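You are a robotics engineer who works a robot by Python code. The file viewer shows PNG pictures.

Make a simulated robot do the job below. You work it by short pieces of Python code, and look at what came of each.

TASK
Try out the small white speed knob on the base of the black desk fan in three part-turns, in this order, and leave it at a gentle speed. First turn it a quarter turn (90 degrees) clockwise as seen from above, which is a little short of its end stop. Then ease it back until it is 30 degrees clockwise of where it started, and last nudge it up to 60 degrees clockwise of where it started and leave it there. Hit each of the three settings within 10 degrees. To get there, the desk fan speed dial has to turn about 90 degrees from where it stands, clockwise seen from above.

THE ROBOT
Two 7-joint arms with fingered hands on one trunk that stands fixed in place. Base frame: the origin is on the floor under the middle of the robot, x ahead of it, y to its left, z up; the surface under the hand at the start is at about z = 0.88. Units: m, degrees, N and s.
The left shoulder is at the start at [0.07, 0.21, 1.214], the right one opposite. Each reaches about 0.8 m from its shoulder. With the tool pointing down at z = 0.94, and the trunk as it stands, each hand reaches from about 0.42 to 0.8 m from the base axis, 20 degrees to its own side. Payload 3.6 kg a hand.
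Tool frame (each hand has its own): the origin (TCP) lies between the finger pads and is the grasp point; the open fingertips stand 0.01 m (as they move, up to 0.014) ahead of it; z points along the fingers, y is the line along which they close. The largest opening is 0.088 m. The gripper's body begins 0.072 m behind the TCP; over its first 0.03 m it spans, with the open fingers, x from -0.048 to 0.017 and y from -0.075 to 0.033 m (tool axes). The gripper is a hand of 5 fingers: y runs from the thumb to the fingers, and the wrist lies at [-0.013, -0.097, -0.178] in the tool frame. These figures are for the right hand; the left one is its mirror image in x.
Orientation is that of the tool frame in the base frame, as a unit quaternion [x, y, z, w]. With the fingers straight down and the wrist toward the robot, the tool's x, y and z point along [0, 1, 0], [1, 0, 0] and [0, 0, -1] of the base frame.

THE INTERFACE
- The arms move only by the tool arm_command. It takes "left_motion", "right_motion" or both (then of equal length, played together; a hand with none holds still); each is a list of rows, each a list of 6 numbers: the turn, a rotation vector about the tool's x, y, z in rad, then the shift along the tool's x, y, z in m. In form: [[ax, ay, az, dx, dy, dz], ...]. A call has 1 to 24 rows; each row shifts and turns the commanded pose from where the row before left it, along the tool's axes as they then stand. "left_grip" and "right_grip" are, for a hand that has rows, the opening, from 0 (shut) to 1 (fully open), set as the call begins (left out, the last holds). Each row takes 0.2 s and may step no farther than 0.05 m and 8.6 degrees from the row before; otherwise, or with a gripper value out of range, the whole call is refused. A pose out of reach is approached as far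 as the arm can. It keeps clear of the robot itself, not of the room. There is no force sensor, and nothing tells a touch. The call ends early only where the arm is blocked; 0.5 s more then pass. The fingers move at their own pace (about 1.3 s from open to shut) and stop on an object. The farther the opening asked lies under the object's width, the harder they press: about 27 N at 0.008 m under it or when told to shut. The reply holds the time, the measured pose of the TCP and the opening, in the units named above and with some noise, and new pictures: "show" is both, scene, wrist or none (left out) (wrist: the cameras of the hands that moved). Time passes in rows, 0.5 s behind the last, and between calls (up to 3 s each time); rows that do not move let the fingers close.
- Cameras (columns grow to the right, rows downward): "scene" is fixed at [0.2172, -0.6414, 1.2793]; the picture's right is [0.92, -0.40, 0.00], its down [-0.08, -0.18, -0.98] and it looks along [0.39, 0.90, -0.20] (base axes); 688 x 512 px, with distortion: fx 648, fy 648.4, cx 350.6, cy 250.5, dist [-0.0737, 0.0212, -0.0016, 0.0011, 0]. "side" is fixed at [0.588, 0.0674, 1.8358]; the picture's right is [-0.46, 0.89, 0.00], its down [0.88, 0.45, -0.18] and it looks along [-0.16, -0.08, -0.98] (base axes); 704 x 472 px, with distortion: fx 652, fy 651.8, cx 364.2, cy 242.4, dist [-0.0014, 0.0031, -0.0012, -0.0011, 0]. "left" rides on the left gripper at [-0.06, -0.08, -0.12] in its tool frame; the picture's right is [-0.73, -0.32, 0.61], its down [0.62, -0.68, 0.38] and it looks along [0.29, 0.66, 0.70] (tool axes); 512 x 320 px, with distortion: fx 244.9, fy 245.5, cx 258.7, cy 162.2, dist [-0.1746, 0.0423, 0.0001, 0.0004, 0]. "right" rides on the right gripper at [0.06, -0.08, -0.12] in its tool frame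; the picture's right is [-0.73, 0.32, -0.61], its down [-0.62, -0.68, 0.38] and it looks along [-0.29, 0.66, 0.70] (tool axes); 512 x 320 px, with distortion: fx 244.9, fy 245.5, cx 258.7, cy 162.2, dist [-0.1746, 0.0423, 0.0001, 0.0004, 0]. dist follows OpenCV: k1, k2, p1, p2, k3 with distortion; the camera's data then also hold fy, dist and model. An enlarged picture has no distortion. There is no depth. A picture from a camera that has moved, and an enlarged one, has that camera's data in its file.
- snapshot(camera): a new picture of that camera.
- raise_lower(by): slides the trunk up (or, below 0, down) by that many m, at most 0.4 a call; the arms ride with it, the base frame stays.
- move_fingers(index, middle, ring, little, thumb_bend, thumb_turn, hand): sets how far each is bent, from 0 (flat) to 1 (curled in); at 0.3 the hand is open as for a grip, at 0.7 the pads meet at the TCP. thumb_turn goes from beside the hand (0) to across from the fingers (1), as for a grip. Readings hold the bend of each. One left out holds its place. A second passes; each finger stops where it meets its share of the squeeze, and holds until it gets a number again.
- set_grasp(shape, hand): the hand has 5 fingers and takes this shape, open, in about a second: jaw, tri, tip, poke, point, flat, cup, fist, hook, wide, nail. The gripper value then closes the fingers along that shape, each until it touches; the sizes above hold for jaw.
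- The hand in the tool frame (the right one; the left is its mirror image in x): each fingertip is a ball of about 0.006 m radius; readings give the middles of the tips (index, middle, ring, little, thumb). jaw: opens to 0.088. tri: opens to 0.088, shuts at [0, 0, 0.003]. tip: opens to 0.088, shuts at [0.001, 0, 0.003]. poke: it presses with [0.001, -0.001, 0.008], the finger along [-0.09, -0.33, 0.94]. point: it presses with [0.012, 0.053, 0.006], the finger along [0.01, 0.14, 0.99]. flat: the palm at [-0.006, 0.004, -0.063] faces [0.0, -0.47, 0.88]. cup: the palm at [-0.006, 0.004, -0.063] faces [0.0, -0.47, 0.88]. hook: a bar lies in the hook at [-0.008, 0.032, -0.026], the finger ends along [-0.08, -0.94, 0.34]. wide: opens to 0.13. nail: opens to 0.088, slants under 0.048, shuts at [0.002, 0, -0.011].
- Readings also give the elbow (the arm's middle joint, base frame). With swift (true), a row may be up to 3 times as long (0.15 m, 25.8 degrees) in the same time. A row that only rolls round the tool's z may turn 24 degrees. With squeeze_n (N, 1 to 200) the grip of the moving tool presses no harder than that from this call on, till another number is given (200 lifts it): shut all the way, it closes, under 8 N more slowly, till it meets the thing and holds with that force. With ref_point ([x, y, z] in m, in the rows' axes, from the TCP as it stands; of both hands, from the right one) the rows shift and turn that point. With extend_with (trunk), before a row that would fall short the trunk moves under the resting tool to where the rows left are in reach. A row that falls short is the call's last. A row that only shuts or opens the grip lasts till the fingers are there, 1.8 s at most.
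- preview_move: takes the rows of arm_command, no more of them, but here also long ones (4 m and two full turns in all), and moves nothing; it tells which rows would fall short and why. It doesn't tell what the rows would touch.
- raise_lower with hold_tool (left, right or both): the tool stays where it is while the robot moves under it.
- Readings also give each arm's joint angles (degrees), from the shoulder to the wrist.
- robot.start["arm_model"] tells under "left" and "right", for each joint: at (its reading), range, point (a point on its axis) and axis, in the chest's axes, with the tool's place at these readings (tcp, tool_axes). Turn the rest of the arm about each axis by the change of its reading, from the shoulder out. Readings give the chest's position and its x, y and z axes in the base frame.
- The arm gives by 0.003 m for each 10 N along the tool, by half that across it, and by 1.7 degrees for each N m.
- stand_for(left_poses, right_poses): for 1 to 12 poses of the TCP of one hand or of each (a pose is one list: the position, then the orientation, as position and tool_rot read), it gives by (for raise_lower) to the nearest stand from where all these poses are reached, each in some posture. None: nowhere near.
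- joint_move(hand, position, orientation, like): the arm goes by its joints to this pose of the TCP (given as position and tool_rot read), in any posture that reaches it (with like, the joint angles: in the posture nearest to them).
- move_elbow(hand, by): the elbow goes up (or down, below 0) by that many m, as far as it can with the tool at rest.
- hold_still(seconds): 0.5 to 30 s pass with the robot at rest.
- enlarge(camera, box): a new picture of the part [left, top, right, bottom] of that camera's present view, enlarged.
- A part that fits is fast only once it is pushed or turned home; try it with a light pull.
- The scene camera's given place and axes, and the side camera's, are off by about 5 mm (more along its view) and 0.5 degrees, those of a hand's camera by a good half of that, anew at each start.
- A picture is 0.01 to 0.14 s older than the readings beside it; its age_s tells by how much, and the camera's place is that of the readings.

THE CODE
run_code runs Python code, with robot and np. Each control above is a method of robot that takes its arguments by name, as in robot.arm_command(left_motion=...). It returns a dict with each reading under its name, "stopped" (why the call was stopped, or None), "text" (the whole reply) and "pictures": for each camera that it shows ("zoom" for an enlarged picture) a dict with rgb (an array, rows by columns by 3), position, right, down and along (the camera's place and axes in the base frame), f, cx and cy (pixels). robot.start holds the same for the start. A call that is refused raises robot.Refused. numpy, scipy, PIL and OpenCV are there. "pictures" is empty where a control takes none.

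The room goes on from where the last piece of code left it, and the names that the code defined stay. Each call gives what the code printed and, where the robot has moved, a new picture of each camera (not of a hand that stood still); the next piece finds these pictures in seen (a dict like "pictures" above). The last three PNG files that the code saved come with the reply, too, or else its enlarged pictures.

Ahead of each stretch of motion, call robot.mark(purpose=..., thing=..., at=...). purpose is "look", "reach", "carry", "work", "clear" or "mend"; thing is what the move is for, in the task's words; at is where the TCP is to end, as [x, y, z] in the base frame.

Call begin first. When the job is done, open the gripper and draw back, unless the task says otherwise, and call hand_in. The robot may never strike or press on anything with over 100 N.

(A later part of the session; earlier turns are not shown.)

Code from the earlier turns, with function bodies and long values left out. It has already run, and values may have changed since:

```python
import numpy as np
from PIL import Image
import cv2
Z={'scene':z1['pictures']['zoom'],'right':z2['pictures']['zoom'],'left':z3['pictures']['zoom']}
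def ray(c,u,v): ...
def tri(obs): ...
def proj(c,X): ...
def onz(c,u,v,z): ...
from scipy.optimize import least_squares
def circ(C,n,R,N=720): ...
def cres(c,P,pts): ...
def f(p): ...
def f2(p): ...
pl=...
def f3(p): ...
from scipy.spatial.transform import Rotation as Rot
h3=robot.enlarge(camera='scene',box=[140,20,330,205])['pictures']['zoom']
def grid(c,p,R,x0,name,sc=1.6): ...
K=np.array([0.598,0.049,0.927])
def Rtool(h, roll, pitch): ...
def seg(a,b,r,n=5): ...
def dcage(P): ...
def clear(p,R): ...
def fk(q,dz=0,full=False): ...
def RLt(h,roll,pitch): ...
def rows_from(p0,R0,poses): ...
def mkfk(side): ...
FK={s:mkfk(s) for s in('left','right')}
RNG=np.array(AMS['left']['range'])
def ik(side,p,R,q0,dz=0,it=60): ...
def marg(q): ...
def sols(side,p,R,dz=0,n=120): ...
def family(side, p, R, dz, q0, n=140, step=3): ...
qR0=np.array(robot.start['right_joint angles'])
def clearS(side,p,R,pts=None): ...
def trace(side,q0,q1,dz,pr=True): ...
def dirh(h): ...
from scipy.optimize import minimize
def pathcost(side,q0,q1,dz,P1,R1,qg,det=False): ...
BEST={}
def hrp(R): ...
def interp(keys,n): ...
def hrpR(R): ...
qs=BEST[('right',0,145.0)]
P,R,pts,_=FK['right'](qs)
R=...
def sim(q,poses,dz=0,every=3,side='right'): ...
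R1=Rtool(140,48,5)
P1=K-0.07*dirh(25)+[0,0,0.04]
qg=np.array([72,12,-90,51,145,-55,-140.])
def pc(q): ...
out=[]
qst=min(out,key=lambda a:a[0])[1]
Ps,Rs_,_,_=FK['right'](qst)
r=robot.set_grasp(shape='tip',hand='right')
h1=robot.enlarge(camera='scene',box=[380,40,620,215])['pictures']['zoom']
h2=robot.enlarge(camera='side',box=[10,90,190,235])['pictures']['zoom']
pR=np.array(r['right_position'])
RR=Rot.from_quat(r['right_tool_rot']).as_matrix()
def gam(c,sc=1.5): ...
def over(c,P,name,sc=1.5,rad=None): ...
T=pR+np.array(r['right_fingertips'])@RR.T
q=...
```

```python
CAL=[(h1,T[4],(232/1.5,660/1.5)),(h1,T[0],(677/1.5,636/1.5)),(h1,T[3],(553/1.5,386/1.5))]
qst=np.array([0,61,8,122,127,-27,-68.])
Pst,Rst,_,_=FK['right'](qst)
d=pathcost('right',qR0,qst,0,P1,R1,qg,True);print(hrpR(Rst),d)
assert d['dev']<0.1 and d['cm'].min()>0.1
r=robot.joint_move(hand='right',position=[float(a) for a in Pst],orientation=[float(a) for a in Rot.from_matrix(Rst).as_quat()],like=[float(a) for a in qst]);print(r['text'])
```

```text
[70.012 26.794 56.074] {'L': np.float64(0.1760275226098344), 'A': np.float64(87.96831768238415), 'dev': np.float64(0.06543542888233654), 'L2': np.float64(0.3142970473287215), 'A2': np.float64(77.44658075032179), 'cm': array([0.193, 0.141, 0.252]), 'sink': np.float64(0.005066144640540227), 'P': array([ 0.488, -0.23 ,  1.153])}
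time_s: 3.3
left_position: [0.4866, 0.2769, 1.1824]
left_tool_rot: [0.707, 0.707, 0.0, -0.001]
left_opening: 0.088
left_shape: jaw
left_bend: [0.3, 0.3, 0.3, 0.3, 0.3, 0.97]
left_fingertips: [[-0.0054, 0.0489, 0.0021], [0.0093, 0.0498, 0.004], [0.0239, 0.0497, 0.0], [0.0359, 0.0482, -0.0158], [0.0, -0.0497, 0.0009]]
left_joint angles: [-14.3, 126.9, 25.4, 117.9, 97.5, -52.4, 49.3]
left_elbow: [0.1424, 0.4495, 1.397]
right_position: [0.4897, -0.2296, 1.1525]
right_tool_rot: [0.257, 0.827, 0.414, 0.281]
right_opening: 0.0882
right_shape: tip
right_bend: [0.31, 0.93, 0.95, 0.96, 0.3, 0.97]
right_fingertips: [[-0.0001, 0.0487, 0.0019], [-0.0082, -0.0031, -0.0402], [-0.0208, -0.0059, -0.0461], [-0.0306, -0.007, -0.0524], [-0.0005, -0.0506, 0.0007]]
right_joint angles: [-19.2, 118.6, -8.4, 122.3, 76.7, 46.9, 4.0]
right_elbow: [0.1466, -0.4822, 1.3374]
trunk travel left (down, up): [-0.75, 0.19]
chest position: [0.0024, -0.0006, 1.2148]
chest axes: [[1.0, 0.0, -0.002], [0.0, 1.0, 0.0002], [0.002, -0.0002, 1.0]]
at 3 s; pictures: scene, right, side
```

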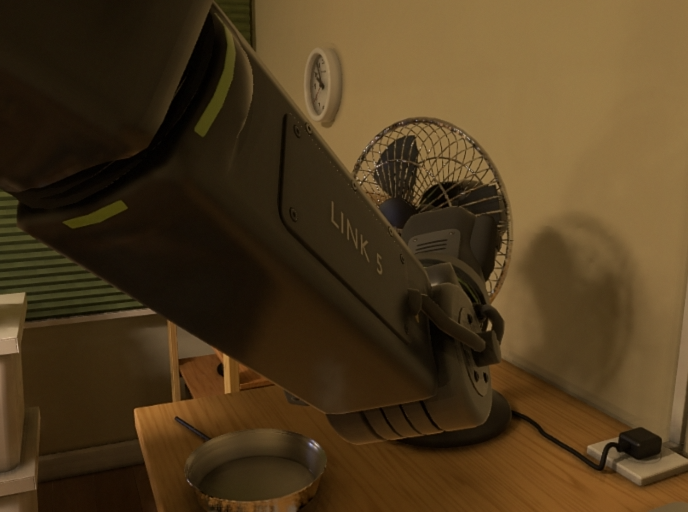

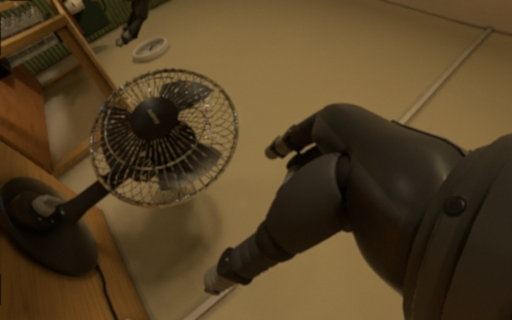

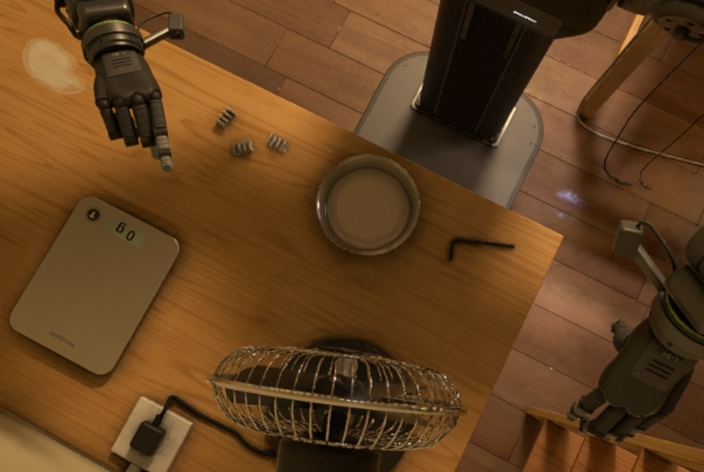

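```python
def state(r):
    return np.array(r['right_position']),Rot.from_quat(r['right_tool_rot']).as_matrix(),np.array(r['right_joint angles'])
pR,RR,qR=state(r)
print(FK['right'](qR)[0],hrpR(FK['right'](qR)[1]))
poses=interp([(pR,RR),(P1,R1)],8)+[(K,R1)]+[(K,Rtool(140-a,48,5)) for a in (15,30,45,60,75,90,30,60)]
pv=robot.preview_move(right_motion=rows_from(pR,RR,poses));print(pv['text'])
fam=family('right',pR,RR,0,qR,60,5)
for q in fam[::5]: print(q.round(0),round(marg(q)),FK['right'](q)[2][3])
print(robot.stand_for(right_poses=[[float(a) for a in list(p)+list(Rot.from_matrix(R).as_quat())] for p,R in poses[7:15]])['text'])
```

```text
[ 0.487 -0.23   1.153] [69.847 26.694 56.098]
right hand would fall short: row 6, 7, 8, 9, 10, 11, 12, 13, 14, 15, 16, 17 (row 6: joint 1, 2 at its end (1 is at the shoulder); short by 0.008 m and 2.0 degrees; another posture of the arm reaches the last pose; with extend_with the robot looks for a place from which the rows are in reach)
right fingertips at the last pose, as now bent (base frame): [[0.606, 0.097, 0.931], [0.571, 0.048, 0.96], [0.575, 0.043, 0.973], [0.577, 0.04, 0.985], [0.589, 0.0, 0.923]]
[-19. 116.  -6. 122.  75.  44.   5.] 22 [ 0.141 -0.488  1.328]
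[-17. 103.  -1. 122.  61.  31.  13.] 22 [ 0.118 -0.51   1.271]
[-21.  94.   9. 122.  46.  24.  25.] 22 [ 0.106 -0.516  1.23 ]
[-36.  92.  26. 122.  40.  22.  30.] 22 [ 0.104 -0.517  1.216]
[-54.  91.  43. 122.  38.  22.  32.] 12 [ 0.103 -0.517  1.213]
[-71.  91.  61. 122.  37.  21.  33.] -5 [ 0.103 -0.517  1.211]
[-89.  91.  79. 122.  36.  21.  33.] -23 [ 0.103 -0.517  1.21 ]
[-106.   91.   97.  122.   36.   21.   34.] -40 [ 0.102 -0.517  1.209]
[-124.   91.  114.  122.   35.   21.   34.] -58 [ 0.102 -0.517  1.207]
[-142.   91.  132.  122.   34.   21.   35.] -76 [ 0.102 -0.517  1.206]
[-159.   91.  150.  122.   33.   20.   37.] -93 [ 0.101 -0.517  1.203]
[-175.   93.  167.  122.   27.   19.   41.] -109 [ 0.1   -0.517  1.194]
[-21. 122.  -9. 122.  79.  50.   3.] 22 [ 0.153 -0.474  1.351]
[-26. 137. -14. 122.  88.  66.   1.] 10 [ 0.19  -0.427  1.399]
[-31. 152. -20. 122.  96.  82.   2.] -5 [ 0.231 -0.366  1.426]
[-38. 166. -27. 122. 105.  98.   5.] -19 [ 0.272 -0.299  1.43 ]
[-46. 178. -35. 122. 114. 113.  10.] -32 [ 0.306 -0.236  1.41 ]
[ -55. -171.  -44.  122.  125.  125.   18.] -148 [ 0.332 -0.183  1.374]
[ -64. -163.  -54.  122.  139.  135.   29.] -140 [ 0.348 -0.144  1.33 ]
[ -73. -158.  -63.  122.  153.  140.   42.] -135 [ 0.355 -0.119  1.287]
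[ -82. -155.  -72.  122.  169.  143.   56.] -132 [ 0.357 -0.104  1.245]
[ -91. -153.  -81.  122. -175.  144.   70.] -130 [ 0.355 -0.095  1.205]
[-100. -152.  -90.  122. -159.  142.   84.] -129 [ 0.35  -0.092  1.164]
[-111. -153. -101.  122. -144.  137.   98.] -130 [ 0.34  -0.096  1.119]
by: -0.1
at 3 s; pictures: scene, side
```

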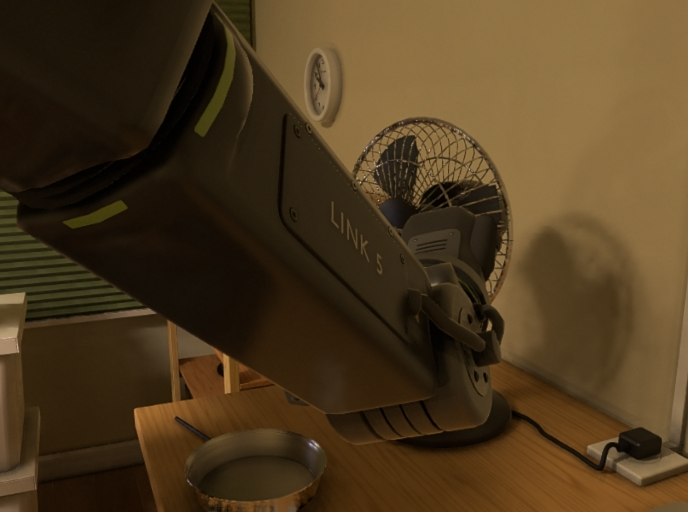

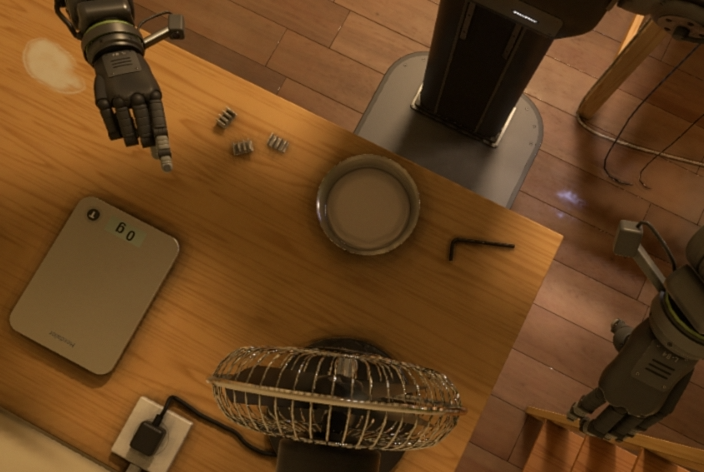

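```python
def pose7(p,R): return [float(a) for a in list(p)+list(Rot.from_matrix(R).as_quat())]
print('pre',robot.stand_for(right_poses=[pose7(P1,R1)])['text'])
for h in (150,145,140,135,125,110,95,80,65,55,50,45):
    print(h,robot.stand_for(right_poses=[pose7(K,Rtool(h,48,5))])['text'])
for dz in (-0.1,-0.05):
  for h in (145,140,95,55,50):
    ss=sols('right',K,Rtool(h,48,5),dz,60);ss.sort(key=lambda q:FK['right'](q,dz)[2][3][2])
    print(dz,h)
    for q in ss[::max(1,len(ss)//4)]: print('   ',q.round(0),round(marg(q)),FK['right'](q,dz)[2][3])
```

```text
pre by: -0.1
150 by: -0.2
145 by: -0.1
140 by: -0.1
135 by: -0.1
125 by: -0.1
110 by: -0.1
95 by: 0.0
80 by: 0.0
65 by: 0.0
55 by: 0.0
50 by: 0.0
45 by: 0.0
-0.1 145
    [ 67.  12. -54.  55. -69.  78.  51.] 3 [ 0.358 -0.25   1.013]
    [  69.   13.  -58.   55.  115.  -76. -130.] 5 [ 0.36  -0.255  1.02 ]
    [ 78.  16. -80.  55. -44.  68.  44.] 13 [ 0.367 -0.269  1.058]
    [ 83.  17. -90.  55. -34.  65.  40.] 16 [ 0.37  -0.271  1.077]
    [  95.   14. -118.   55.   -3.   61.   27.] 20 [ 0.374 -0.259  1.128]
-0.1 140
    [  61.   11.  -44.   61.   99.  -78. -121.] 3 [ 0.347 -0.248  0.986]
    [ 67.  15. -57.  61. -69.  71.  57.] 10 [ 0.354 -0.267  1.009]
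    [ 77.  19. -79.  61. -47.  61.  50.] 20 [ 0.363 -0.285  1.054]
    [ 84.  20. -92.  61. -34.  57.  44.] 24 [ 0.367 -0.287  1.08 ]
    [ 102.   13. -131.   61.   13.   53.   21.] 16 [ 0.371 -0.257  1.159]
-0.1 95
    [ 36.  -4. -22.  96.  35. -72. -76.] 9 [ 0.269 -0.18   0.882]
    [  62.   24.  -66.   96. -128.   43.  138.] 34 [ 0.333 -0.313  0.991]
    [  79.   28.  -87.   96. -128.   31.  154.] 18 [ 0.349 -0.328  1.06 ]
    [  99.   24. -114.   96. -143.   17. -171.] 1 [ 0.359 -0.313  1.148]
    [ 116.   12. -139.   96.  -28.  -14.   94.] 8 [ 0.353 -0.258  1.227]
-0.1 55
    [ 31. -17. -30.  96. -19. -73. -39.] 6 [ 0.239 -0.106  0.879]
    [ 48.   2. -53.  96.  -2. -78. -12.] 3 [ 0.309 -0.201  0.921]
    [ 58.   9. -65.  96.   6. -77.   1.] 4 [ 0.337 -0.23   0.961]
    [  89.   12. -101.   96.   24.  -69.   33.] 12 [ 0.376 -0.249  1.103]
    [ 111.    3. -127.   96.   34.  -56.   58.] 20 [ 0.364 -0.203  1.207]
-0.1 50
    [ 34. -15. -35.  94. -21. -76. -30.] 5 [ 0.253 -0.117  0.885]
    [ 45.  -3. -49.  94. -10. -80. -13.] 1 [ 0.298 -0.175  0.911]
    [ 63.   8. -71.  94.   6. -81.   9.] 0 [ 0.348 -0.226  0.982]
    [ 80.  11. -90.  94.  19. -77.  27.] 4 [ 0.372 -0.24   1.06 ]
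    [  94.    9. -107.   94.   28.  -71.   42.] 10 [ 0.377 -0.229  1.129]
-0.05 145
    [  62.    9.  -50.   50.  106.  -79. -134.] 2 [ 0.35  -0.236  1.038]
    [ 67.  12. -64.  50. -61.  73.  43.] 8 [ 0.356 -0.25   1.058]
    [  71.   14.  -73.   50.  128.  -69. -139.] 12 [ 0.36  -0.256  1.072]
    [ 75.  14. -84.  50. -41.  66.  37.] 15 [ 0.365 -0.259  1.089]
-0.05 140
    [ 57.   9. -43.  57. -83.  77.  52.] 4 [ 0.338 -0.24   1.016]
    [  60.   12.  -51.   57.  105.  -72. -128.] 9 [ 0.343 -0.253  1.029]
    [  69.   17.  -72.   57.  125.  -63. -133.] 18 [ 0.355 -0.272  1.064]
    [ 77.  18. -90.  57. -36.  57.  40.] 24 [ 0.363 -0.278  1.099]
    [  83.   17. -102.   57.  -23.   54.   34.] 27 [ 0.368 -0.275  1.122]
-0.05 95
    [ 29.  -7. -19.  93.  33. -68. -85.] 13 [ 0.242 -0.166  0.913]
    [ 40.  11. -41.  93.  43. -54. -65.] 27 [ 0.281 -0.253  0.944]
    [  57.   24.  -66.   93. -132.   39.  135.] 32 [ 0.32  -0.309  1.014]
    [  89.   24. -111.   93.   29.  -17.    9.] 36 [ 0.361 -0.313  1.151]
    [ 111.    8. -144.   93.  142.   20.  -76.] 3 [ 0.364 -0.239  1.252]
-0.05 55
    [ 28. -12. -34.  93. 162.  66. 147.] 2 [ 0.229 -0.129  0.914]
    [ 41.   2. -52.  93.  -8. -71. -12.] 10 [ 0.284 -0.197  0.944]
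    [ 63.  12. -80.  93.   7. -71.  15.] 10 [ 0.346 -0.247  1.032]
    [  81.   12. -101.   93.   17.  -67.   34.] 14 [ 0.372 -0.246  1.113]
-0.05 50
    [ 27. -17. -32.  91. 154.  66. 149.] 6 [ 0.222 -0.108  0.917]
    [ 36.  -6. -45.  91. -17. -72. -16.] 9 [ 0.263 -0.161  0.93 ]
    [ 56.   8. -71.  91.  -0. -76.  10.] 5 [ 0.331 -0.224  1.001]
    [  95.    5. -118.   91.   26.  -66.   52.] 15 [ 0.378 -0.209  1.178]
at 3 s; pictures: scene, side
```

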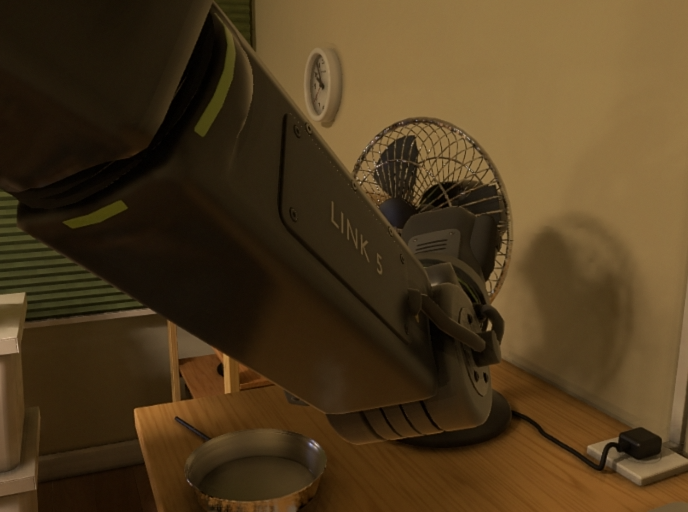

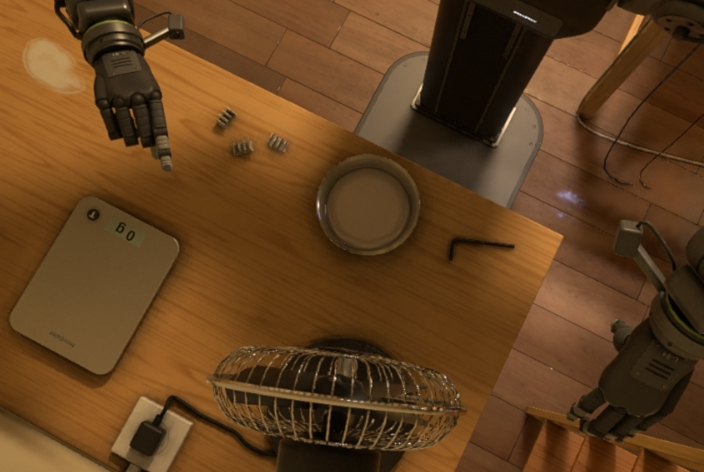

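```python
def ask(p,R):
    t=robot.preview_move(right_motion=rows_from(pR,RR,interp([(pR,RR),(p,R)],2)))['text'].split('\n')[0];return t[t.find('short by'):] if 'short by' in t else t
print('pre',ask(P1,R1))
for h in (150,140,130,120,110,100,80,50):
    print(h,ask(K,Rtool(h,48,5)))
for p,R in interp([(pR,RR),(P1,R1)],8): print(p,robot.stand_for(right_poses=[pose7(p,R)])['text'],ask(p,R))
```

```text
pre short by 0.086 m and 21.0 degrees; another posture of the arm reaches the last pose; with extend_with the robot looks for a place from which the rows are in reach)
150 short by 0.18 m and 41.0 degrees; another posture of the arm reaches the last pose; with extend_with the robot looks for a place from which the rows are in reach)
140 short by 0.167 m and 35.0 degrees; another posture of the arm reaches the last pose; with extend_with the robot looks for a place from which the rows are in reach)
130 short by 0.155 m and 29.0 degrees; another posture of the arm reaches the last pose; with extend_with the robot looks for a place from which the rows are in reach)
120 short by 0.146 m and 25.0 degrees; another posture of the arm reaches the last pose; with extend_with the robot looks for a place from which the rows are in reach)
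110 short by 0.139 m and 22.0 degrees; another posture of the arm reaches the last pose; with extend_with the robot looks for a place from which the rows are in reach)
100 short by 0.136 m and 20.0 degrees; another posture of the arm reaches the last pose; with extend_with the robot looks for a place from which the rows are in reach)
80 short by 0.139 m and 20.0 degrees; another posture of the arm reaches the last pose; with extend_with the robot looks for a place from which the rows are in reach)
50 short by 0.165 m and 27.0 degrees; another posture of the arm reaches the last pose; with extend_with the robot looks for a place from which the rows are in reach)
[ 0.495 -0.198  1.129] by: 0.0 every row is in reach
[ 0.501 -0.167  1.106] by: 0.0 every row is in reach
[ 0.507 -0.136  1.083] by: 0.0 every row is in reach
[ 0.512 -0.105  1.06 ] by: 0.0 every row is in reach
[ 0.518 -0.074  1.037] by: 0.0 every row is in reach
[ 0.523 -0.043  1.013] by: 0.0 short by 0.008 m and 2.0 degrees; another posture of the arm reaches the last pose; with extend_with the robot looks for a place from which the rows are in reach)
[ 0.529 -0.012  0.99 ] by: 0.0 short by 0.047 m and 11.0 degrees; another posture of the arm reaches the last pose; with extend_with the robot looks for a place from which the rows are in reach)
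[0.535 0.019 0.967] by: -0.1 short by 0.086 m and 21.0 degrees; another posture of the arm reaches the last pose; with extend_with the robot looks for a place from which the rows are in reach)
at 3 s; pictures: scene, side
```

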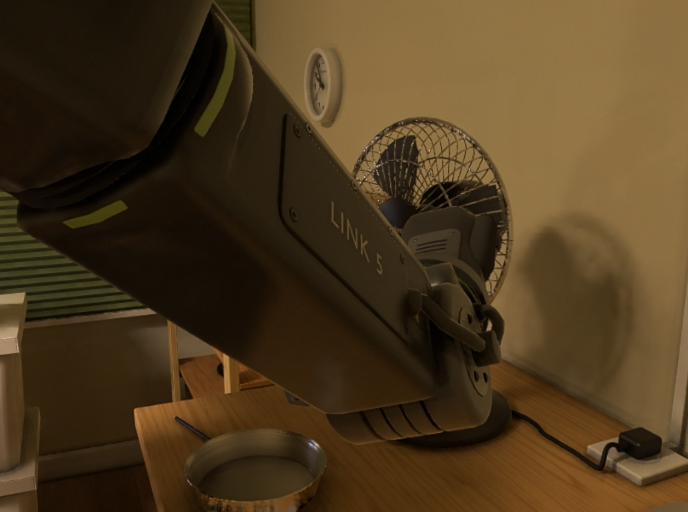

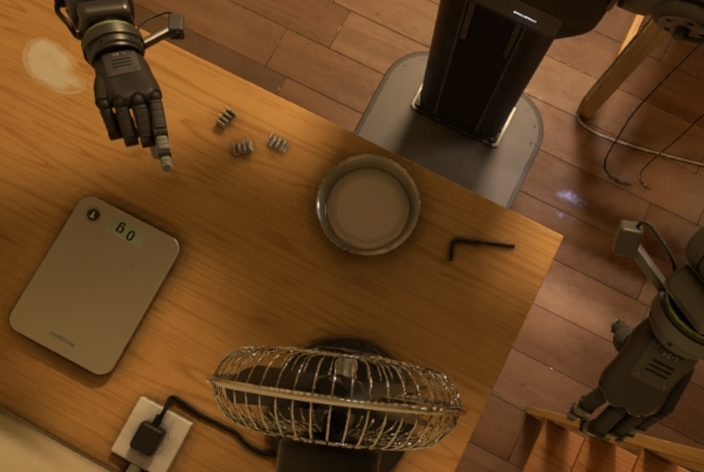

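```python
for Pst,o in (((0.50,-0.05,1.04),(125,45,15)),((0.48,-0.03,1.04),(120,45,15)),((0.50,-0.01,1.02),(130,48,10)),((0.50,-0.08,1.06),(115,45,25))):
    Pst=np.array(Pst);R=Rtool(*o)
    ss=sols('right',Pst,R,0,90);ss.sort(key=lambda q:(q[1]>90,q[5]>0,FK['right'](q)[2][3][2]))
    print(Pst,o)
    for q in ss[::max(1,len(ss)//12)]:
        dev,cm=trace('right',qR,q,0,False);print('   ',q.round(0),round(marg(q)),round(dev,3),cm,FK['right'](q)[2][3])
```

```text
[ 0.5  -0.05  1.04] (125, 45, 15)
    [ 34.  25. -20. 104.  91. -80. -92.] 1 0.154 [0.086 0.067 0.113] [ 0.251 -0.33   0.995]
    [ 40.  35. -33. 104. 101. -68. -94.] 13 0.154 [0.086 0.101 0.115] [ 0.256 -0.374  1.031]
    [ 44.  40. -40. 104. 106. -62. -95.] 19 0.154 [0.085 0.103 0.116] [ 0.259 -0.393  1.053]
    [  59.   48.  -62.  104.  120.  -49. -102.] 32 0.158 [0.084 0.105 0.117] [ 0.268 -0.423  1.111]
    [  75.   52.  -83.  104.  136.  -40. -112.] 28 0.165 [0.081 0.103 0.117] [ 0.276 -0.434  1.162]
    [  81.   52.  -91.  104.  142.  -37. -117.] 22 0.168 [0.08  0.1   0.117] [ 0.279 -0.434  1.181]
    [  94.   51. -108.  104.  160.  -33. -130.] 4 0.177 [0.079 0.092 0.114] [ 0.286 -0.43   1.221]
    [ 35.  28. -23. 104. -86.  77.  88.] 4 0.09 [0.093 0.076 0.111] [ 0.252 -0.342  1.004]
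    [ 83.  52. -94. 104. -35.  36.  61.] 40 0.054 [0.093 0.141 0.117] [ 0.281 -0.434  1.188]
    [  93.   51. -107.  104.  -22.   33.   51.] 40 0.059 [0.093 0.138 0.117] [ 0.286 -0.431  1.218]
    [ 100.   49. -116.  104.  -11.   32.   42.] 31 0.063 [0.093 0.136 0.117] [ 0.29  -0.425  1.24 ]
    [ 104.   48. -121.  104.   -3.   31.   36.] 26 0.066 [0.093 0.135 0.117] [ 0.292 -0.421  1.254]
    [ 120.   36. -147.  104.   36.   37.    5.] 0 0.078 [0.093 0.12  0.106] [ 0.306 -0.376  1.325]
    [-64. 140.  41. 104.  24.  34.  15.] 2 0.005 [0.093 0.142 0.117] [ 0.301 -0.394  1.302]
    [-61. 142.  36. 104.  31.  35.   9.] 5 0.008 [0.093 0.142 0.117] [ 0.304 -0.384  1.316]
[ 0.48 -0.03  1.04] (120, 45, 15)
    [ 30.  24. -21. 113.  84. -75. -84.] 6 0.135 [0.091 0.054 0.104] [ 0.236 -0.327  0.982]
    [ 35.  33. -30. 113.  90. -65. -83.] 16 0.132 [0.091 0.083 0.107] [ 0.242 -0.365  1.011]
    [ 37.  35. -33. 113.  92. -62. -83.] 19 0.132 [0.091 0.093 0.108] [ 0.244 -0.375  1.021]
    [ 57.  49. -62. 113. 108. -41. -88.] 31 0.129 [0.088 0.117 0.109] [ 0.262 -0.426  1.106]
    [  83.   53.  -94.  113.  133.  -26. -104.] 31 0.136 [0.085 0.119 0.109] [ 0.277 -0.437  1.186]
    [  95.   51. -109.  113.  152.  -21. -120.] 12 0.146 [0.083 0.114 0.109] [ 0.284 -0.432  1.224]
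    [ 35.  34. -31. 113. -89.  64.  97.] 17 0.098 [0.101 0.086 0.093] [ 0.243 -0.368  1.014]
    [ 45.  43. -46. 113. -81.  51.  95.] 30 0.084 [0.101 0.13  0.095] [ 0.253 -0.406  1.062]
    [ 51.  46. -54. 113. -76.  46.  94.] 31 0.08 [0.101 0.131 0.097] [ 0.257 -0.417  1.083]
    [ 55.  48. -59. 113. -73.  43.  93.] 31 0.077 [0.101 0.131 0.098] [ 0.26  -0.423  1.099]
    [ 74.  53. -83. 113. -57.  30.  83.] 31 0.069 [0.101 0.134 0.102] [ 0.272 -0.437  1.16 ]
    [ 80.  53. -91. 113. -51.  27.  79.] 31 0.066 [0.101 0.135 0.103] [ 0.276 -0.437  1.178]
    [ 84.  53. -95. 113. -46.  25.  75.] 31 0.064 [0.101 0.137 0.103] [ 0.278 -0.437  1.19 ]
    [  97.   51. -112.  113.  -22.   20.   55.] 31 0.06 [0.101 0.141 0.106] [ 0.285 -0.43   1.232]
    [ 106.   48. -123.  113.   -0.   19.   36.] 24 0.06 [0.101 0.142 0.107] [ 0.291 -0.421  1.261]
    [ 121.   37. -145.  113.   47.   26.   -4.] 2 0.071 [0.098 0.134 0.106] [ 0.302 -0.381  1.326]
    [-59. 143.  36. 113.  47.  26.  -4.] 4 0.013 [0.101 0.142 0.109] [ 0.301 -0.381  1.326]
[ 0.5  -0.01  1.02] (130, 48, 10)
    [ 36.  23. -28. 102.  89. -76. -98.] 5 0.168 [0.076 0.069 0.088] [ 0.26  -0.318  0.997]
    [ 39.  27. -33. 102.  92. -71. -99.] 10 0.167 [0.075 0.078 0.09 ] [ 0.264 -0.336  1.01 ]
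    [  46.   35.  -46.  102.  101.  -60. -100.] 21 0.166 [0.073 0.083 0.094] [ 0.274 -0.37   1.048]
    [  61.   43.  -66.  102.  116.  -47. -106.] 34 0.166 [0.07  0.087 0.096] [ 0.288 -0.399  1.105]
    [  84.   45.  -98.  102.  143.  -33. -123.] 21 0.173 [0.067 0.086 0.096] [ 0.306 -0.407  1.186]
    [  96.   43. -113.  102.  164.  -29. -139.] 0 0.181 [0.068 0.077 0.096] [ 0.314 -0.399  1.227]
    [ 36.  24. -29. 102. -90.  75.  82.] 6 0.089 [0.086 0.072 0.087] [ 0.261 -0.322  1.   ]
    [ 47.  36. -47. 102. -78.  59.  80.] 22 0.074 [0.086 0.117 0.09 ] [ 0.275 -0.372  1.051]
    [ 52.  39. -54. 102. -73.  54.  78.] 27 0.07 [0.086 0.118 0.092] [ 0.28  -0.384  1.071]
    [ 60.  42. -66. 102. -65.  47.  75.] 34 0.065 [0.086 0.119 0.094] [ 0.288 -0.398  1.103]
    [ 71.  45. -80. 102. -54.  40.  69.] 41 0.063 [0.086 0.121 0.096] [ 0.296 -0.406  1.141]
    [ 78.  45. -90. 102. -45.  36.  63.] 42 0.062 [0.086 0.122 0.096] [ 0.302 -0.408  1.166]
    [ 80.  45. -92. 102. -43.  35.  61.] 42 0.062 [0.086 0.122 0.096] [ 0.303 -0.408  1.172]
    [  90.   44. -105.  102.  -28.   30.   50.] 42 0.064 [0.086 0.12  0.096] [ 0.31  -0.404  1.206]
    [  98.   42. -116.  102.  -11.   28.   37.] 31 0.067 [0.086 0.118 0.096] [ 0.315 -0.396  1.236]
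    [ 112.   34. -137.  102.   26.   30.    7.] 10 0.077 [0.086 0.114 0.09 ] [ 0.325 -0.364  1.295]
[ 0.5  -0.08  1.06] (115, 45, 25)
    [ 27.  20.  -7. 109.  89. -80. -84.] 1 0.131 [0.097 0.041 0.138] [ 0.225 -0.315  0.969]
    [ 27.  24. -10. 109.  92. -77. -84.] 4 0.131 [0.097 0.049 0.138] [ 0.224 -0.332  0.977]
    [ 44.  51. -44. 109. 118. -46. -93.] 35 0.138 [0.097 0.125 0.138] [ 0.23  -0.436  1.079]
    [ 47.  53. -48. 109. 120. -44. -95.] 35 0.14 [0.097 0.125 0.138] [ 0.231 -0.441  1.089]
    [  60.   58.  -65.  109.  134.  -37. -104.] 30 0.148 [0.097 0.122 0.138] [ 0.237 -0.456  1.131]
    [  63.   58.  -70.  109.  137.  -35. -107.] 27 0.151 [0.097 0.121 0.138] [ 0.239 -0.458  1.141]
    [  75.   60.  -85.  109.  150.  -31. -116.] 14 0.16 [0.097 0.116 0.138] [ 0.244 -0.461  1.172]
    [  77.   60.  -88.  109.  152.  -31. -118.] 12 0.162 [0.097 0.115 0.138] [ 0.245 -0.461  1.177]
    [  85.   60.  -97.  109.  161.  -29. -126.] 3 0.169 [0.096 0.11  0.138] [ 0.249 -0.461  1.196]
    [ 27.  23.  -9. 109. -89.  78.  96.] 3 0.103 [0.097 0.046 0.131] [ 0.224 -0.325  0.974]
    [ 55.  56. -60. 109. -51.  39.  79.] 35 0.058 [0.097 0.152 0.137] [ 0.235 -0.452  1.118]
    [ 81.  60. -93. 109. -23.  30.  58.] 35 0.055 [0.097 0.154 0.138] [ 0.247 -0.461  1.186]
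    [ 83.  60. -95. 109. -21.  29.  56.] 35 0.055 [0.097 0.154 0.138] [ 0.248 -0.461  1.191]
    [  89.   59. -103.  109.  -13.   28.   50.] 35 0.058 [0.097 0.152 0.138] [ 0.251 -0.46   1.206]
    [ 104.   56. -122.  109.   10.   28.   31.] 25 0.069 [0.097 0.147 0.137] [ 0.26  -0.451  1.247]
    [ 118.   49. -141.  109.   36.   33.   10.] 6 0.077 [0.097 0.138 0.13 ] [ 0.272 -0.429  1.295]
    [-62. 132.  38. 109.  37.  33.   9.] 4 0.003 [0.097 0.156 0.138] [ 0.273 -0.428  1.297]
at 3 s; pictures: none, as the robot has not moved
```

```python
Pst=np.array([0.51,0.0,1.0]);Rst=Rtool(133,48,8)
print(ask(Pst,Rst))
ss=sols('right',Pst,Rst,0,120)
tr=[trace('right',qR,q,0,False) for q in ss]
print(len(ss),'flipped',sum(q[1]>90 for q in ss),'maxdev',max(t[0] for t in tr),'minclear',np.min([t[1] for t in tr],0))
ql,e=ik('right',Pst,Rst,[82,42,-97,98,-38,35,57.]);print(ql,e,trace('right',qR,ql,0,False))
assert np.min([t[1] for t in tr])>0.04 and not any(q[1]>90 for q in ss)
robot.mark(purpose='reach',thing='white speed knob of the desk fan',at=[0.598,0.049,0.929])
r=robot.joint_move(hand='right',position=[float(a) for a in Pst],orientation=[float(a) for a in Rot.from_matrix(Rst).as_quat()],like=[float(a) for a in ql]);print(r['text'])
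pR,RR,qR=state(r)
```

```text
short by 0.03 m and 7.0 degrees; another posture of the arm reaches the last pose; with extend_with the robot looks for a place from which the rows are in reach)
35 flipped 0 maxdev 0.19605697223922286 minclear [0.062 0.058 0.056]
[ 81.063  41.032 -95.942  96.699 -38.561  36.185  53.555] 6.264161352322908e-08 (np.float64(0.068965345242369), array([0.078, 0.104, 0.081]))
time_s: 7.1
left_position: [0.4876, 0.2788, 1.1834]
left_tool_rot: [0.707, 0.707, 0.0, -0.001]
left_opening: 0.088
left_shape: jaw
left_bend: [0.3, 0.3, 0.3, 0.3, 0.3, 0.97]
left_fingertips: [[-0.0054, 0.0489, 0.0021], [0.0093, 0.0498, 0.004], [0.0239, 0.0497, 0.0], [0.0359, 0.0482, -0.0158], [0.0, -0.0497, 0.0009]]
left_joint angles: [-14.0, 126.8, 25.2, 118.1, 97.3, -52.4, 49.4]
left_elbow: [0.1456, 0.4484, 1.3965]
right_position: [0.5098, 0.0011, 0.9991]
right_tool_rot: [-0.307, 0.859, 0.207, 0.354]
right_opening: 0.0882
right_shape: tip
right_bend: [0.3, 0.93, 0.95, 0.96, 0.3, 0.97]
right_fingertips: [[-0.0001, 0.0487, 0.0019], [-0.0082, -0.0031, -0.0402], [-0.0208, -0.0059, -0.0461], [-0.0306, -0.007, -0.0524], [-0.0005, -0.0506, 0.0007]]
right_joint angles: [80.7, 41.6, -95.5, 97.8, -39.9, 35.8, 54.5]
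right_elbow: [0.3155, -0.393, 1.1705]
trunk travel left (down, up): [-0.75, 0.19]
chest position: [0.0026, 0.0011, 1.2144]
chest axes: [[1.0, 0.0, -0.0026], [0.0, 1.0, -0.0004], [0.0026, 0.0004, 1.0]]
at 7 s; pictures: scene, right, side
```

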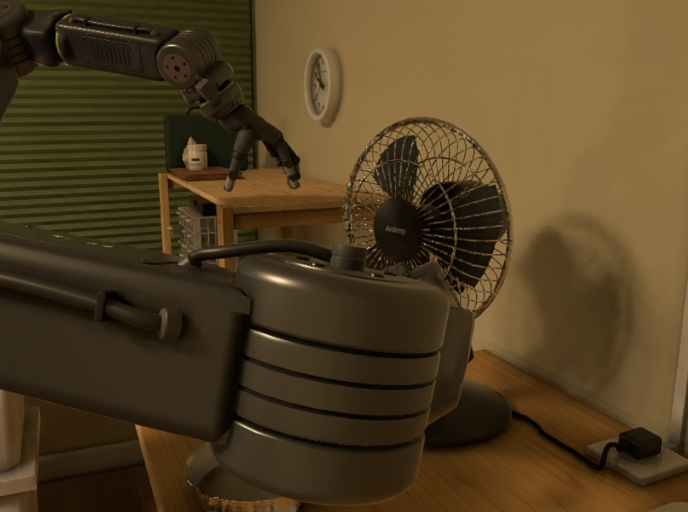

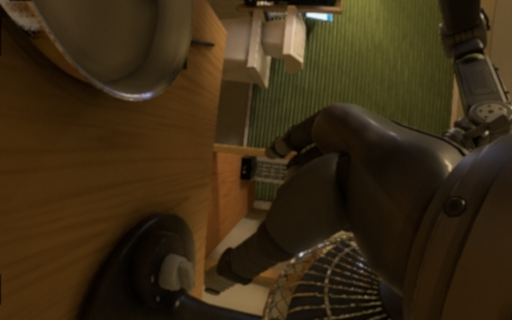

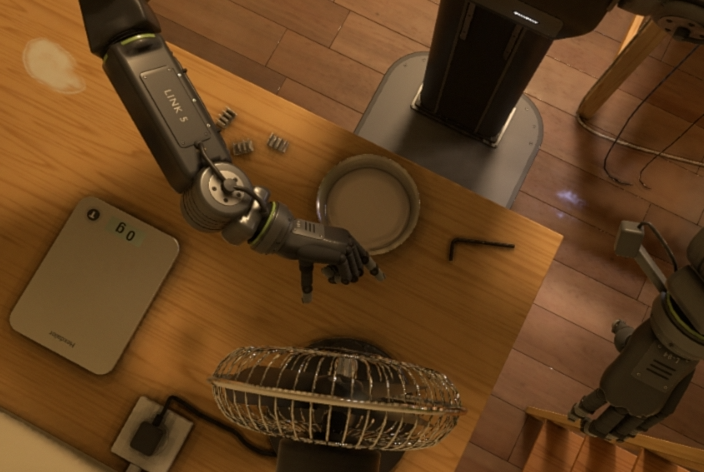

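```python
poses=interp([(pR,RR),(P1,R1)],2)+[(K,R1)]+[(K,Rtool(140-a,48,5)) for a in (15,30,45,60,75,90,95,60,30,60)]
print(robot.preview_move(right_motion=rows_from(pR,RR,poses))['text'])
T=pR+np.array(r['right_fingertips'])@RR.T
rk=robot.enlarge(camera='right',box=[125,235,245,310])['pictures']['zoom']
rt=robot.enlarge(camera='right',box=[190,130,330,305])['pictures']['zoom']
sd=robot.enlarge(camera='side',box=[280,230,410,320])['pictures']['zoom']
lf=robot.snapshot(camera='left')['pictures']['left']
print(proj(lf,T),proj(lf,K))
over(rk,[T[4],K],'a.png',2);over(rt,T[[0,4]],'b.png',2);over(sd,T,'c.png')
POSE2=(pR.copy(),RR.copy(),T.copy())
```

```text
every row is in reach
right fingertips at the last pose, as now bent (base frame): [[0.608, 0.096, 0.931], [0.573, 0.047, 0.96], [0.577, 0.042, 0.974], [0.578, 0.039, 0.985], [0.59, -0.001, 0.923]]
[[547.143 113.656]
 [637.781  28.99 ]
 [641.186  11.555]
 [653.101  -6.377]
 [542.681  45.518]] [[444.563 101.773]]
at 7 s; pictures: scene, side, a.png, b.png, c.png
```

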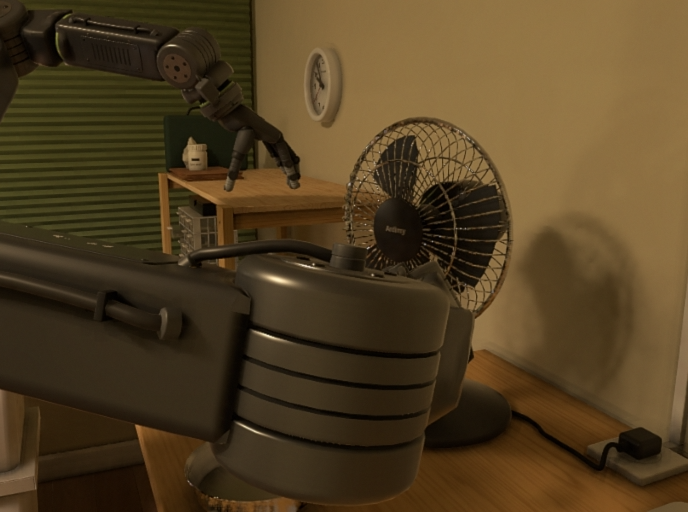

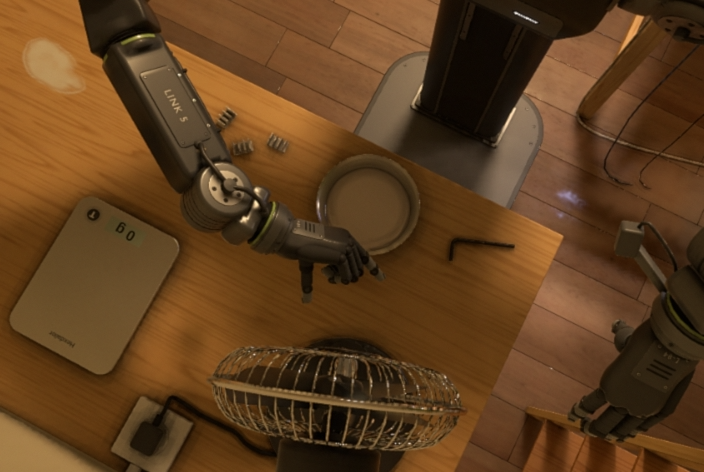

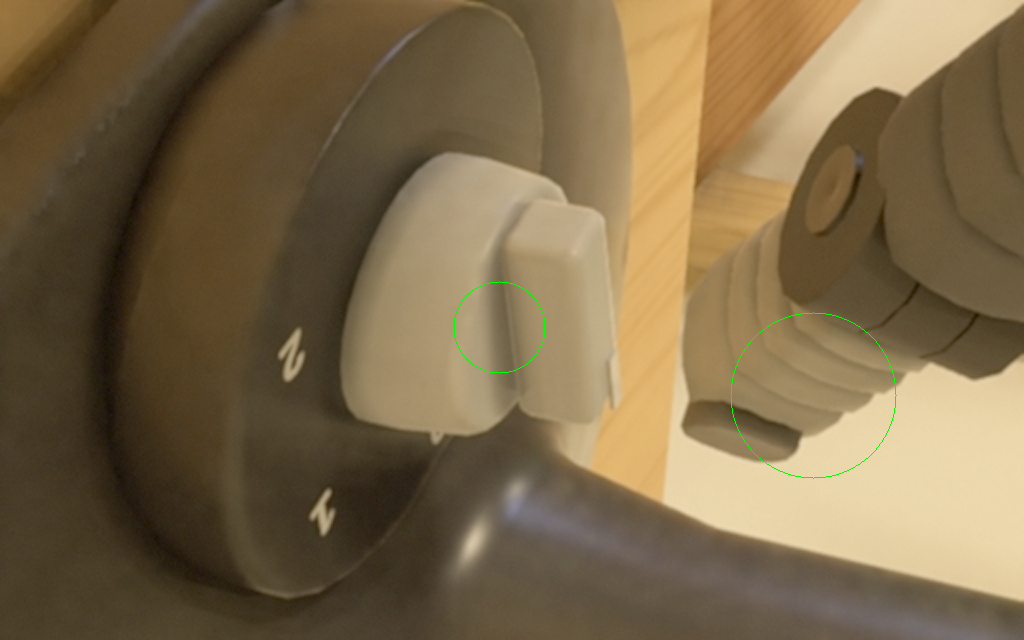

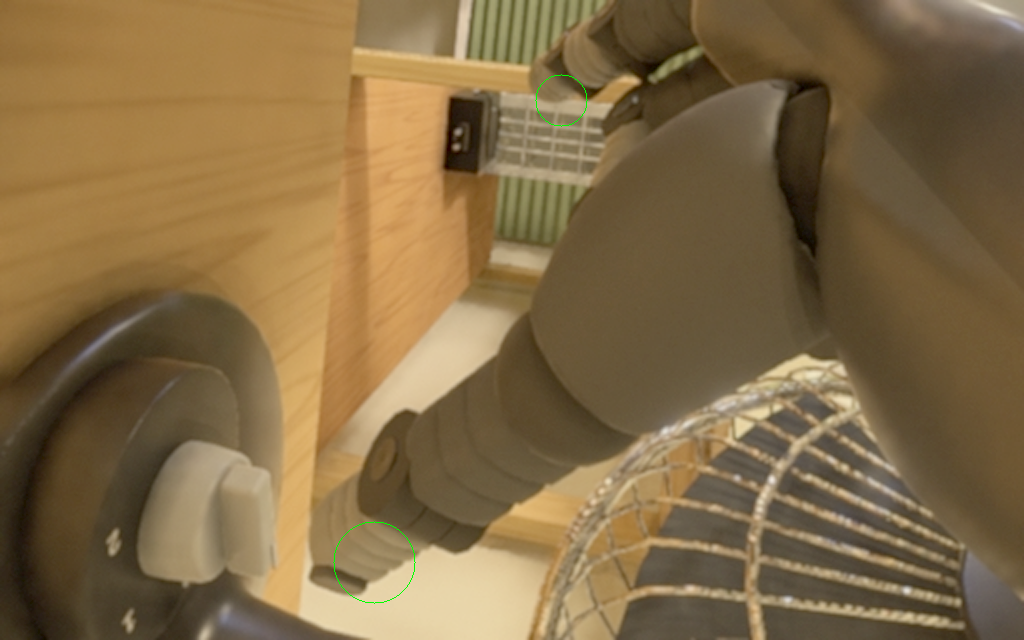

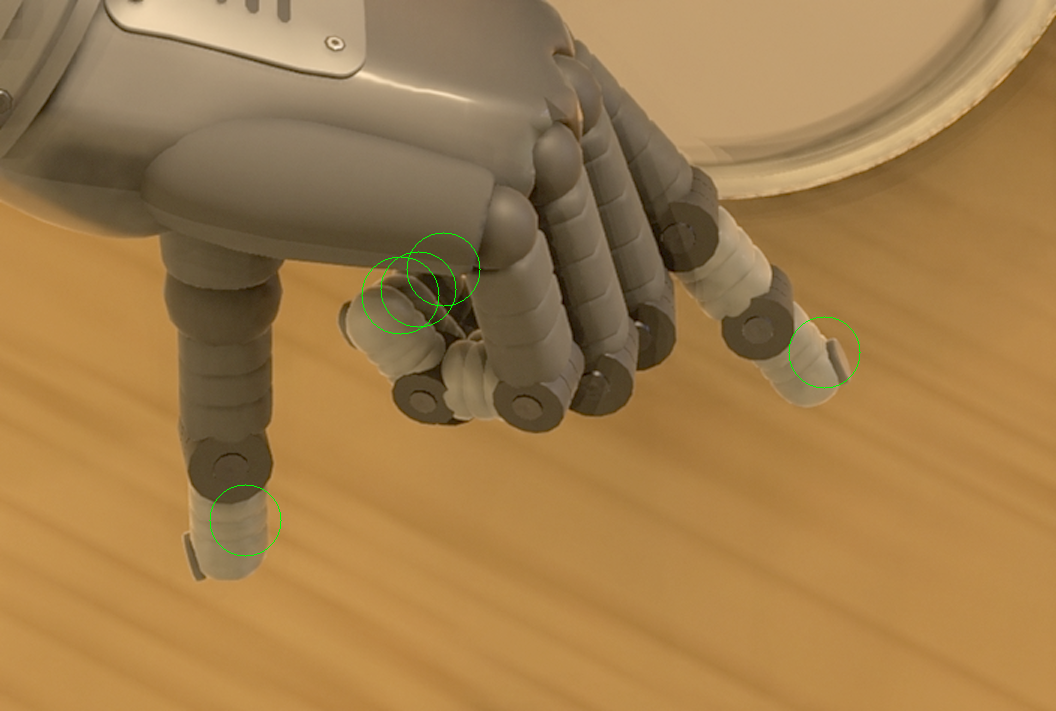

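```python
lt=robot.enlarge(camera='left',box=[182,130,322,305])['pictures']['zoom']
pL=np.array(r['left_position']);RL=Rot.from_quat(r['left_tool_rot']).as_matrix();TL=pL+np.array(r['left_fingertips'])@RL.T
over(lt,TL[[0,4]],'a.png',2)
pL0=np.array(robot.start['left_position']);RL0=Rot.from_quat(robot.start['left_tool_rot']).as_matrix();TL0=pL0+np.array(robot.start['left_fingertips'])@RL0.T
over(h3,TL0[[0,4]],'b.png',1.6)
```

```text
at 7 s; pictures: a.png, b.png
```

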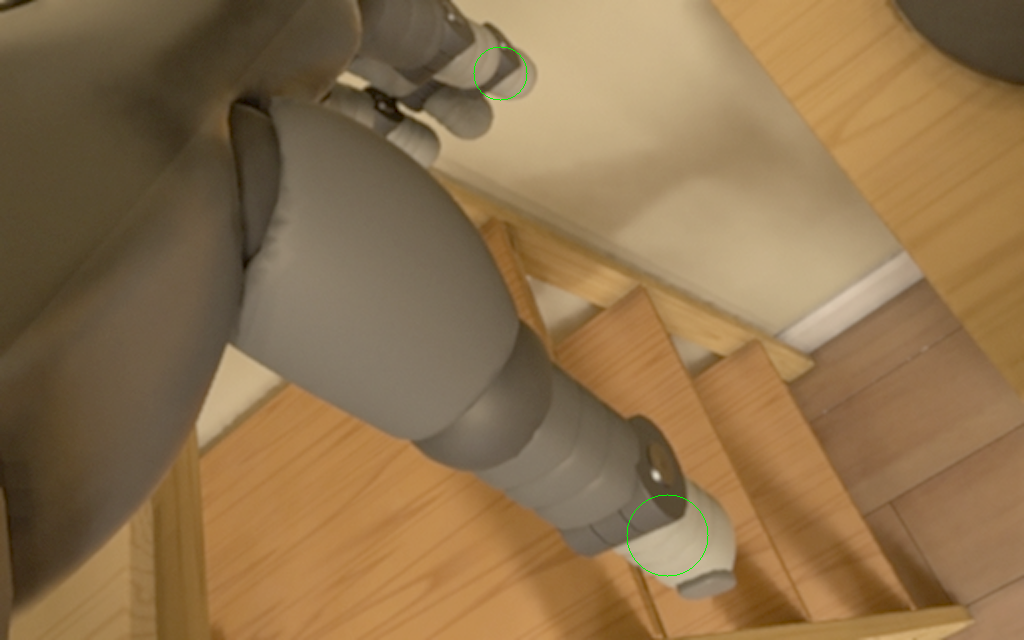

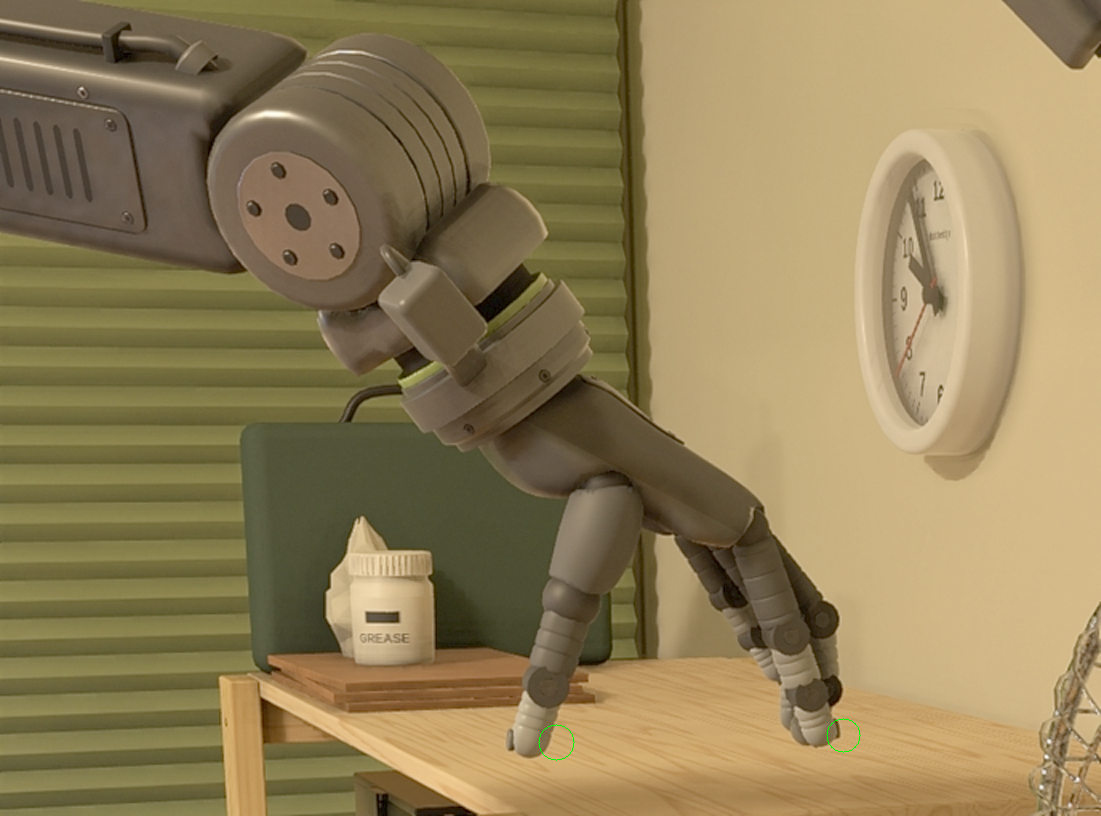

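```python
def corr(c,e):
    # e: shift (right,down,along), small turn about the same axes
    M=np.stack([c['right'],c['down'],c['along']],1);u,_,vt=np.linalg.svd(M);M=u@vt
    d=dict(c);d['position']=np.array(c['position'])+M@e[:3];M2=M@Rot.from_rotvec(e[3:]).as_matrix()
    d['right'],d['down'],d['along']=M2.T;return d
def px(u,v,sc): return ((u+.5)/sc-.5,(v+.5)/sc-.5)
T2=POSE2[2]
known=[('scene',c,X,p) for c,X,p in CAL]+[('scene',h3,TL0[4],px(531,740,1.6)),('scene',h3,TL0[0],px(818,730,1.6)),
 ('side',sd,T2[4],px(228,544,1.5)),('side',sd,T2[0],px(807,374,1.5)),('side',sd,T2[3],px(383,311,1.5)),
 ('right',rk,T2[4],px(762,364,2)),('right',rt,T2[0],px(555,75,2)),
 ('left',lt,TL[4],px(696,552,2)),('left',lt,TL[0],px(511,73,2))]
feat={'0':[('scene',Z['scene'],(361,228)),('right',Z['right'],(255,133)),('left',Z['left'],(144,166))],
 '1':[('scene',Z['scene'],(398,274)),('right',Z['right'],(313,189)),('left',Z['left'],(222,121)),('right',rk,px(323,512,2))],
 '2':[('scene',Z['scene'],(322,310)),('right',Z['right'],(272,243)),('left',Z['left'],(311,137)),('right',rk,px(292,355,2))],
 'mark':[('scene',Z['scene'],(317,140)),('right',Z['right'],(218,121)),('left',Z['left'],(191,130)),('right',rk,px(616,380,2))]}
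plate=[('scene',)+pl[0],('right',Z['right'],[(60,178),(75,143),(110,117),(170,104),(300,138),(335,170),(347,210)]),('left',)+pl[2],('side',)+pl[3],
 ('right',rk,[px(u,v,2) for u,v in [(470,3),(520,30),(541,100),(400,45),(335,130),(290,595),(340,578),(400,515)]])]
CN=['scene','side','right','left'];FN=list(feat)
SIG={'scene':[.005,.005,.008]+[np.radians(.5)]*3,'side':[.005,.005,.008]+[np.radians(.5)]*3,'right':[.003,.003,.004]+[np.radians(.3)]*3,'left':[.003,.003,.004]+[np.radians(.3)]*3}
extra=[]
def res(x):
    E={n:x[6*i:6*i+6] for i,n in enumerate(CN)};out=[]
    for n in CN: out+=list(E[n]/SIG[n])
    def ob(n,c,X,p,s):
        c2=corr(c,E[n]);return list((proj(c2,X)[0]-p)*((X-c2['position'])@c2['along'])/c['f']/s)
    for n,c,X,p in known: out+=ob(n,c,X,p,.0008)
    for j,f_ in enumerate(FN):
        for n,c,p in feat[f_]: out+=ob(n,c,x[28+3*j:31+3*j],p,.0007)
    P=circ(x[24:27],[0,0,1],x[27],120)
    for n,c,pts in plate: out+=list(np.array(cres(corr(c,E[n]),P,np.array(pts,float)))/.001)
    for j in range(3): out.append((x[30+3*j]-x[26])/.0005)
    return np.array(out)
x0=np.r_[np.zeros(24),.598,.049,.919,.034,.6233,.06,.919,.6185,.034,.919,.594,.025,.919,.608,.054,.946]
ba=least_squares(res,x0,x_scale=1e-3);x=ba.x
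np.set_printoptions(precision=4)
E={n:x[6*i:6*i+6] for i,n in enumerate(CN)}
for n in CN: print(n,E[n][:3]*1e3,np.degrees(E[n][3:]))
print('plate',x[24:28]);F=x[28:].reshape(4,3)
for f_,X in zip(FN,F): d=X-x[24:27];print(f_,X,np.degrees(np.arctan2(d[1],d[0])),np.hypot(d[0],d[1]))
print(np.abs(ba.fun).max(),np.sqrt(np.diag(np.linalg.inv(ba.jac.T@ba.jac)))[24:28])
KC=x[24:27].copy()
def wire(c,n,name,sc,ang=20.2,tips=None,C=None):
    C=KC if C is None else C
    c2=corr(c,E[n]);im=gam(c,sc)
    def pl_(P,col): cv2.polylines(im,[np.round(((proj(c2,P)+.5)*sc-.5)*16).astype(np.int32)],False,col,1,cv2.LINE_AA,4)
    pl_(circ(C,[0,0,1],.0345,90),(0,255,255));pl_(circ(C+[0,0,.001],[0,0,1],.016,60),(0,255,0));pl_(circ(C+[0,0,.014],[0,0,1],.0148,60),(0,255,0))
    a=dirh(ang);b=dirh(ang+90)
    pl_(np.array([C+s*.0142*a+t*.005*b+[0,0,.026] for s,t in((1,1),(1,-1),(-1,-1),(-1,1),(1,1))]),(255,0,0))
    if tips is not None:
        for X in tips:
            q=(proj(c2,X)[0]+.5)*sc-.5;cv2.circle(im,tuple(int(round(a)) for a in q),int(.006*c['f']*sc/((X-c2['position'])@c2['along'])),(255,0,255),1)
    Image.fromarray(im).save(name)
wire(Z['scene'],'scene','a.png',1.5);wire(rk,'right','b.png',2,tips=T2[[4]]);wire(Z['left'],'left','c.png',2)
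```

```text
scene [ 0.1947 -2.6419  1.9673] [-0.2656  0.4258  0.4373]
side [ 0.1298 -0.4283  0.0796] [ 0.2     0.1797 -0.1595]
right [3.5861 3.523  1.5519] [-0.2725 -0.6362 -0.0448]
left [-3.9847 -0.6942  1.7032] [0.0544 0.4759 0.1761]
plate [0.5985 0.0488 0.9161 0.0346]
0 [0.6239 0.0582 0.9162] 20.410608204972526 0.02708839839095599
1 [0.6189 0.0321 0.9164] -39.23784105214555 0.026374004898188034
2 [0.5939 0.0231 0.9163] -100.10932629931827 0.026060405885258483
mark [0.6085 0.0524 0.9438] 19.94159745118045 0.010589410663846083
2.120570988984028 [0.0006 0.0008 0.0007 0.0002]
at 7 s; pictures: a.png, b.png, c.png
```

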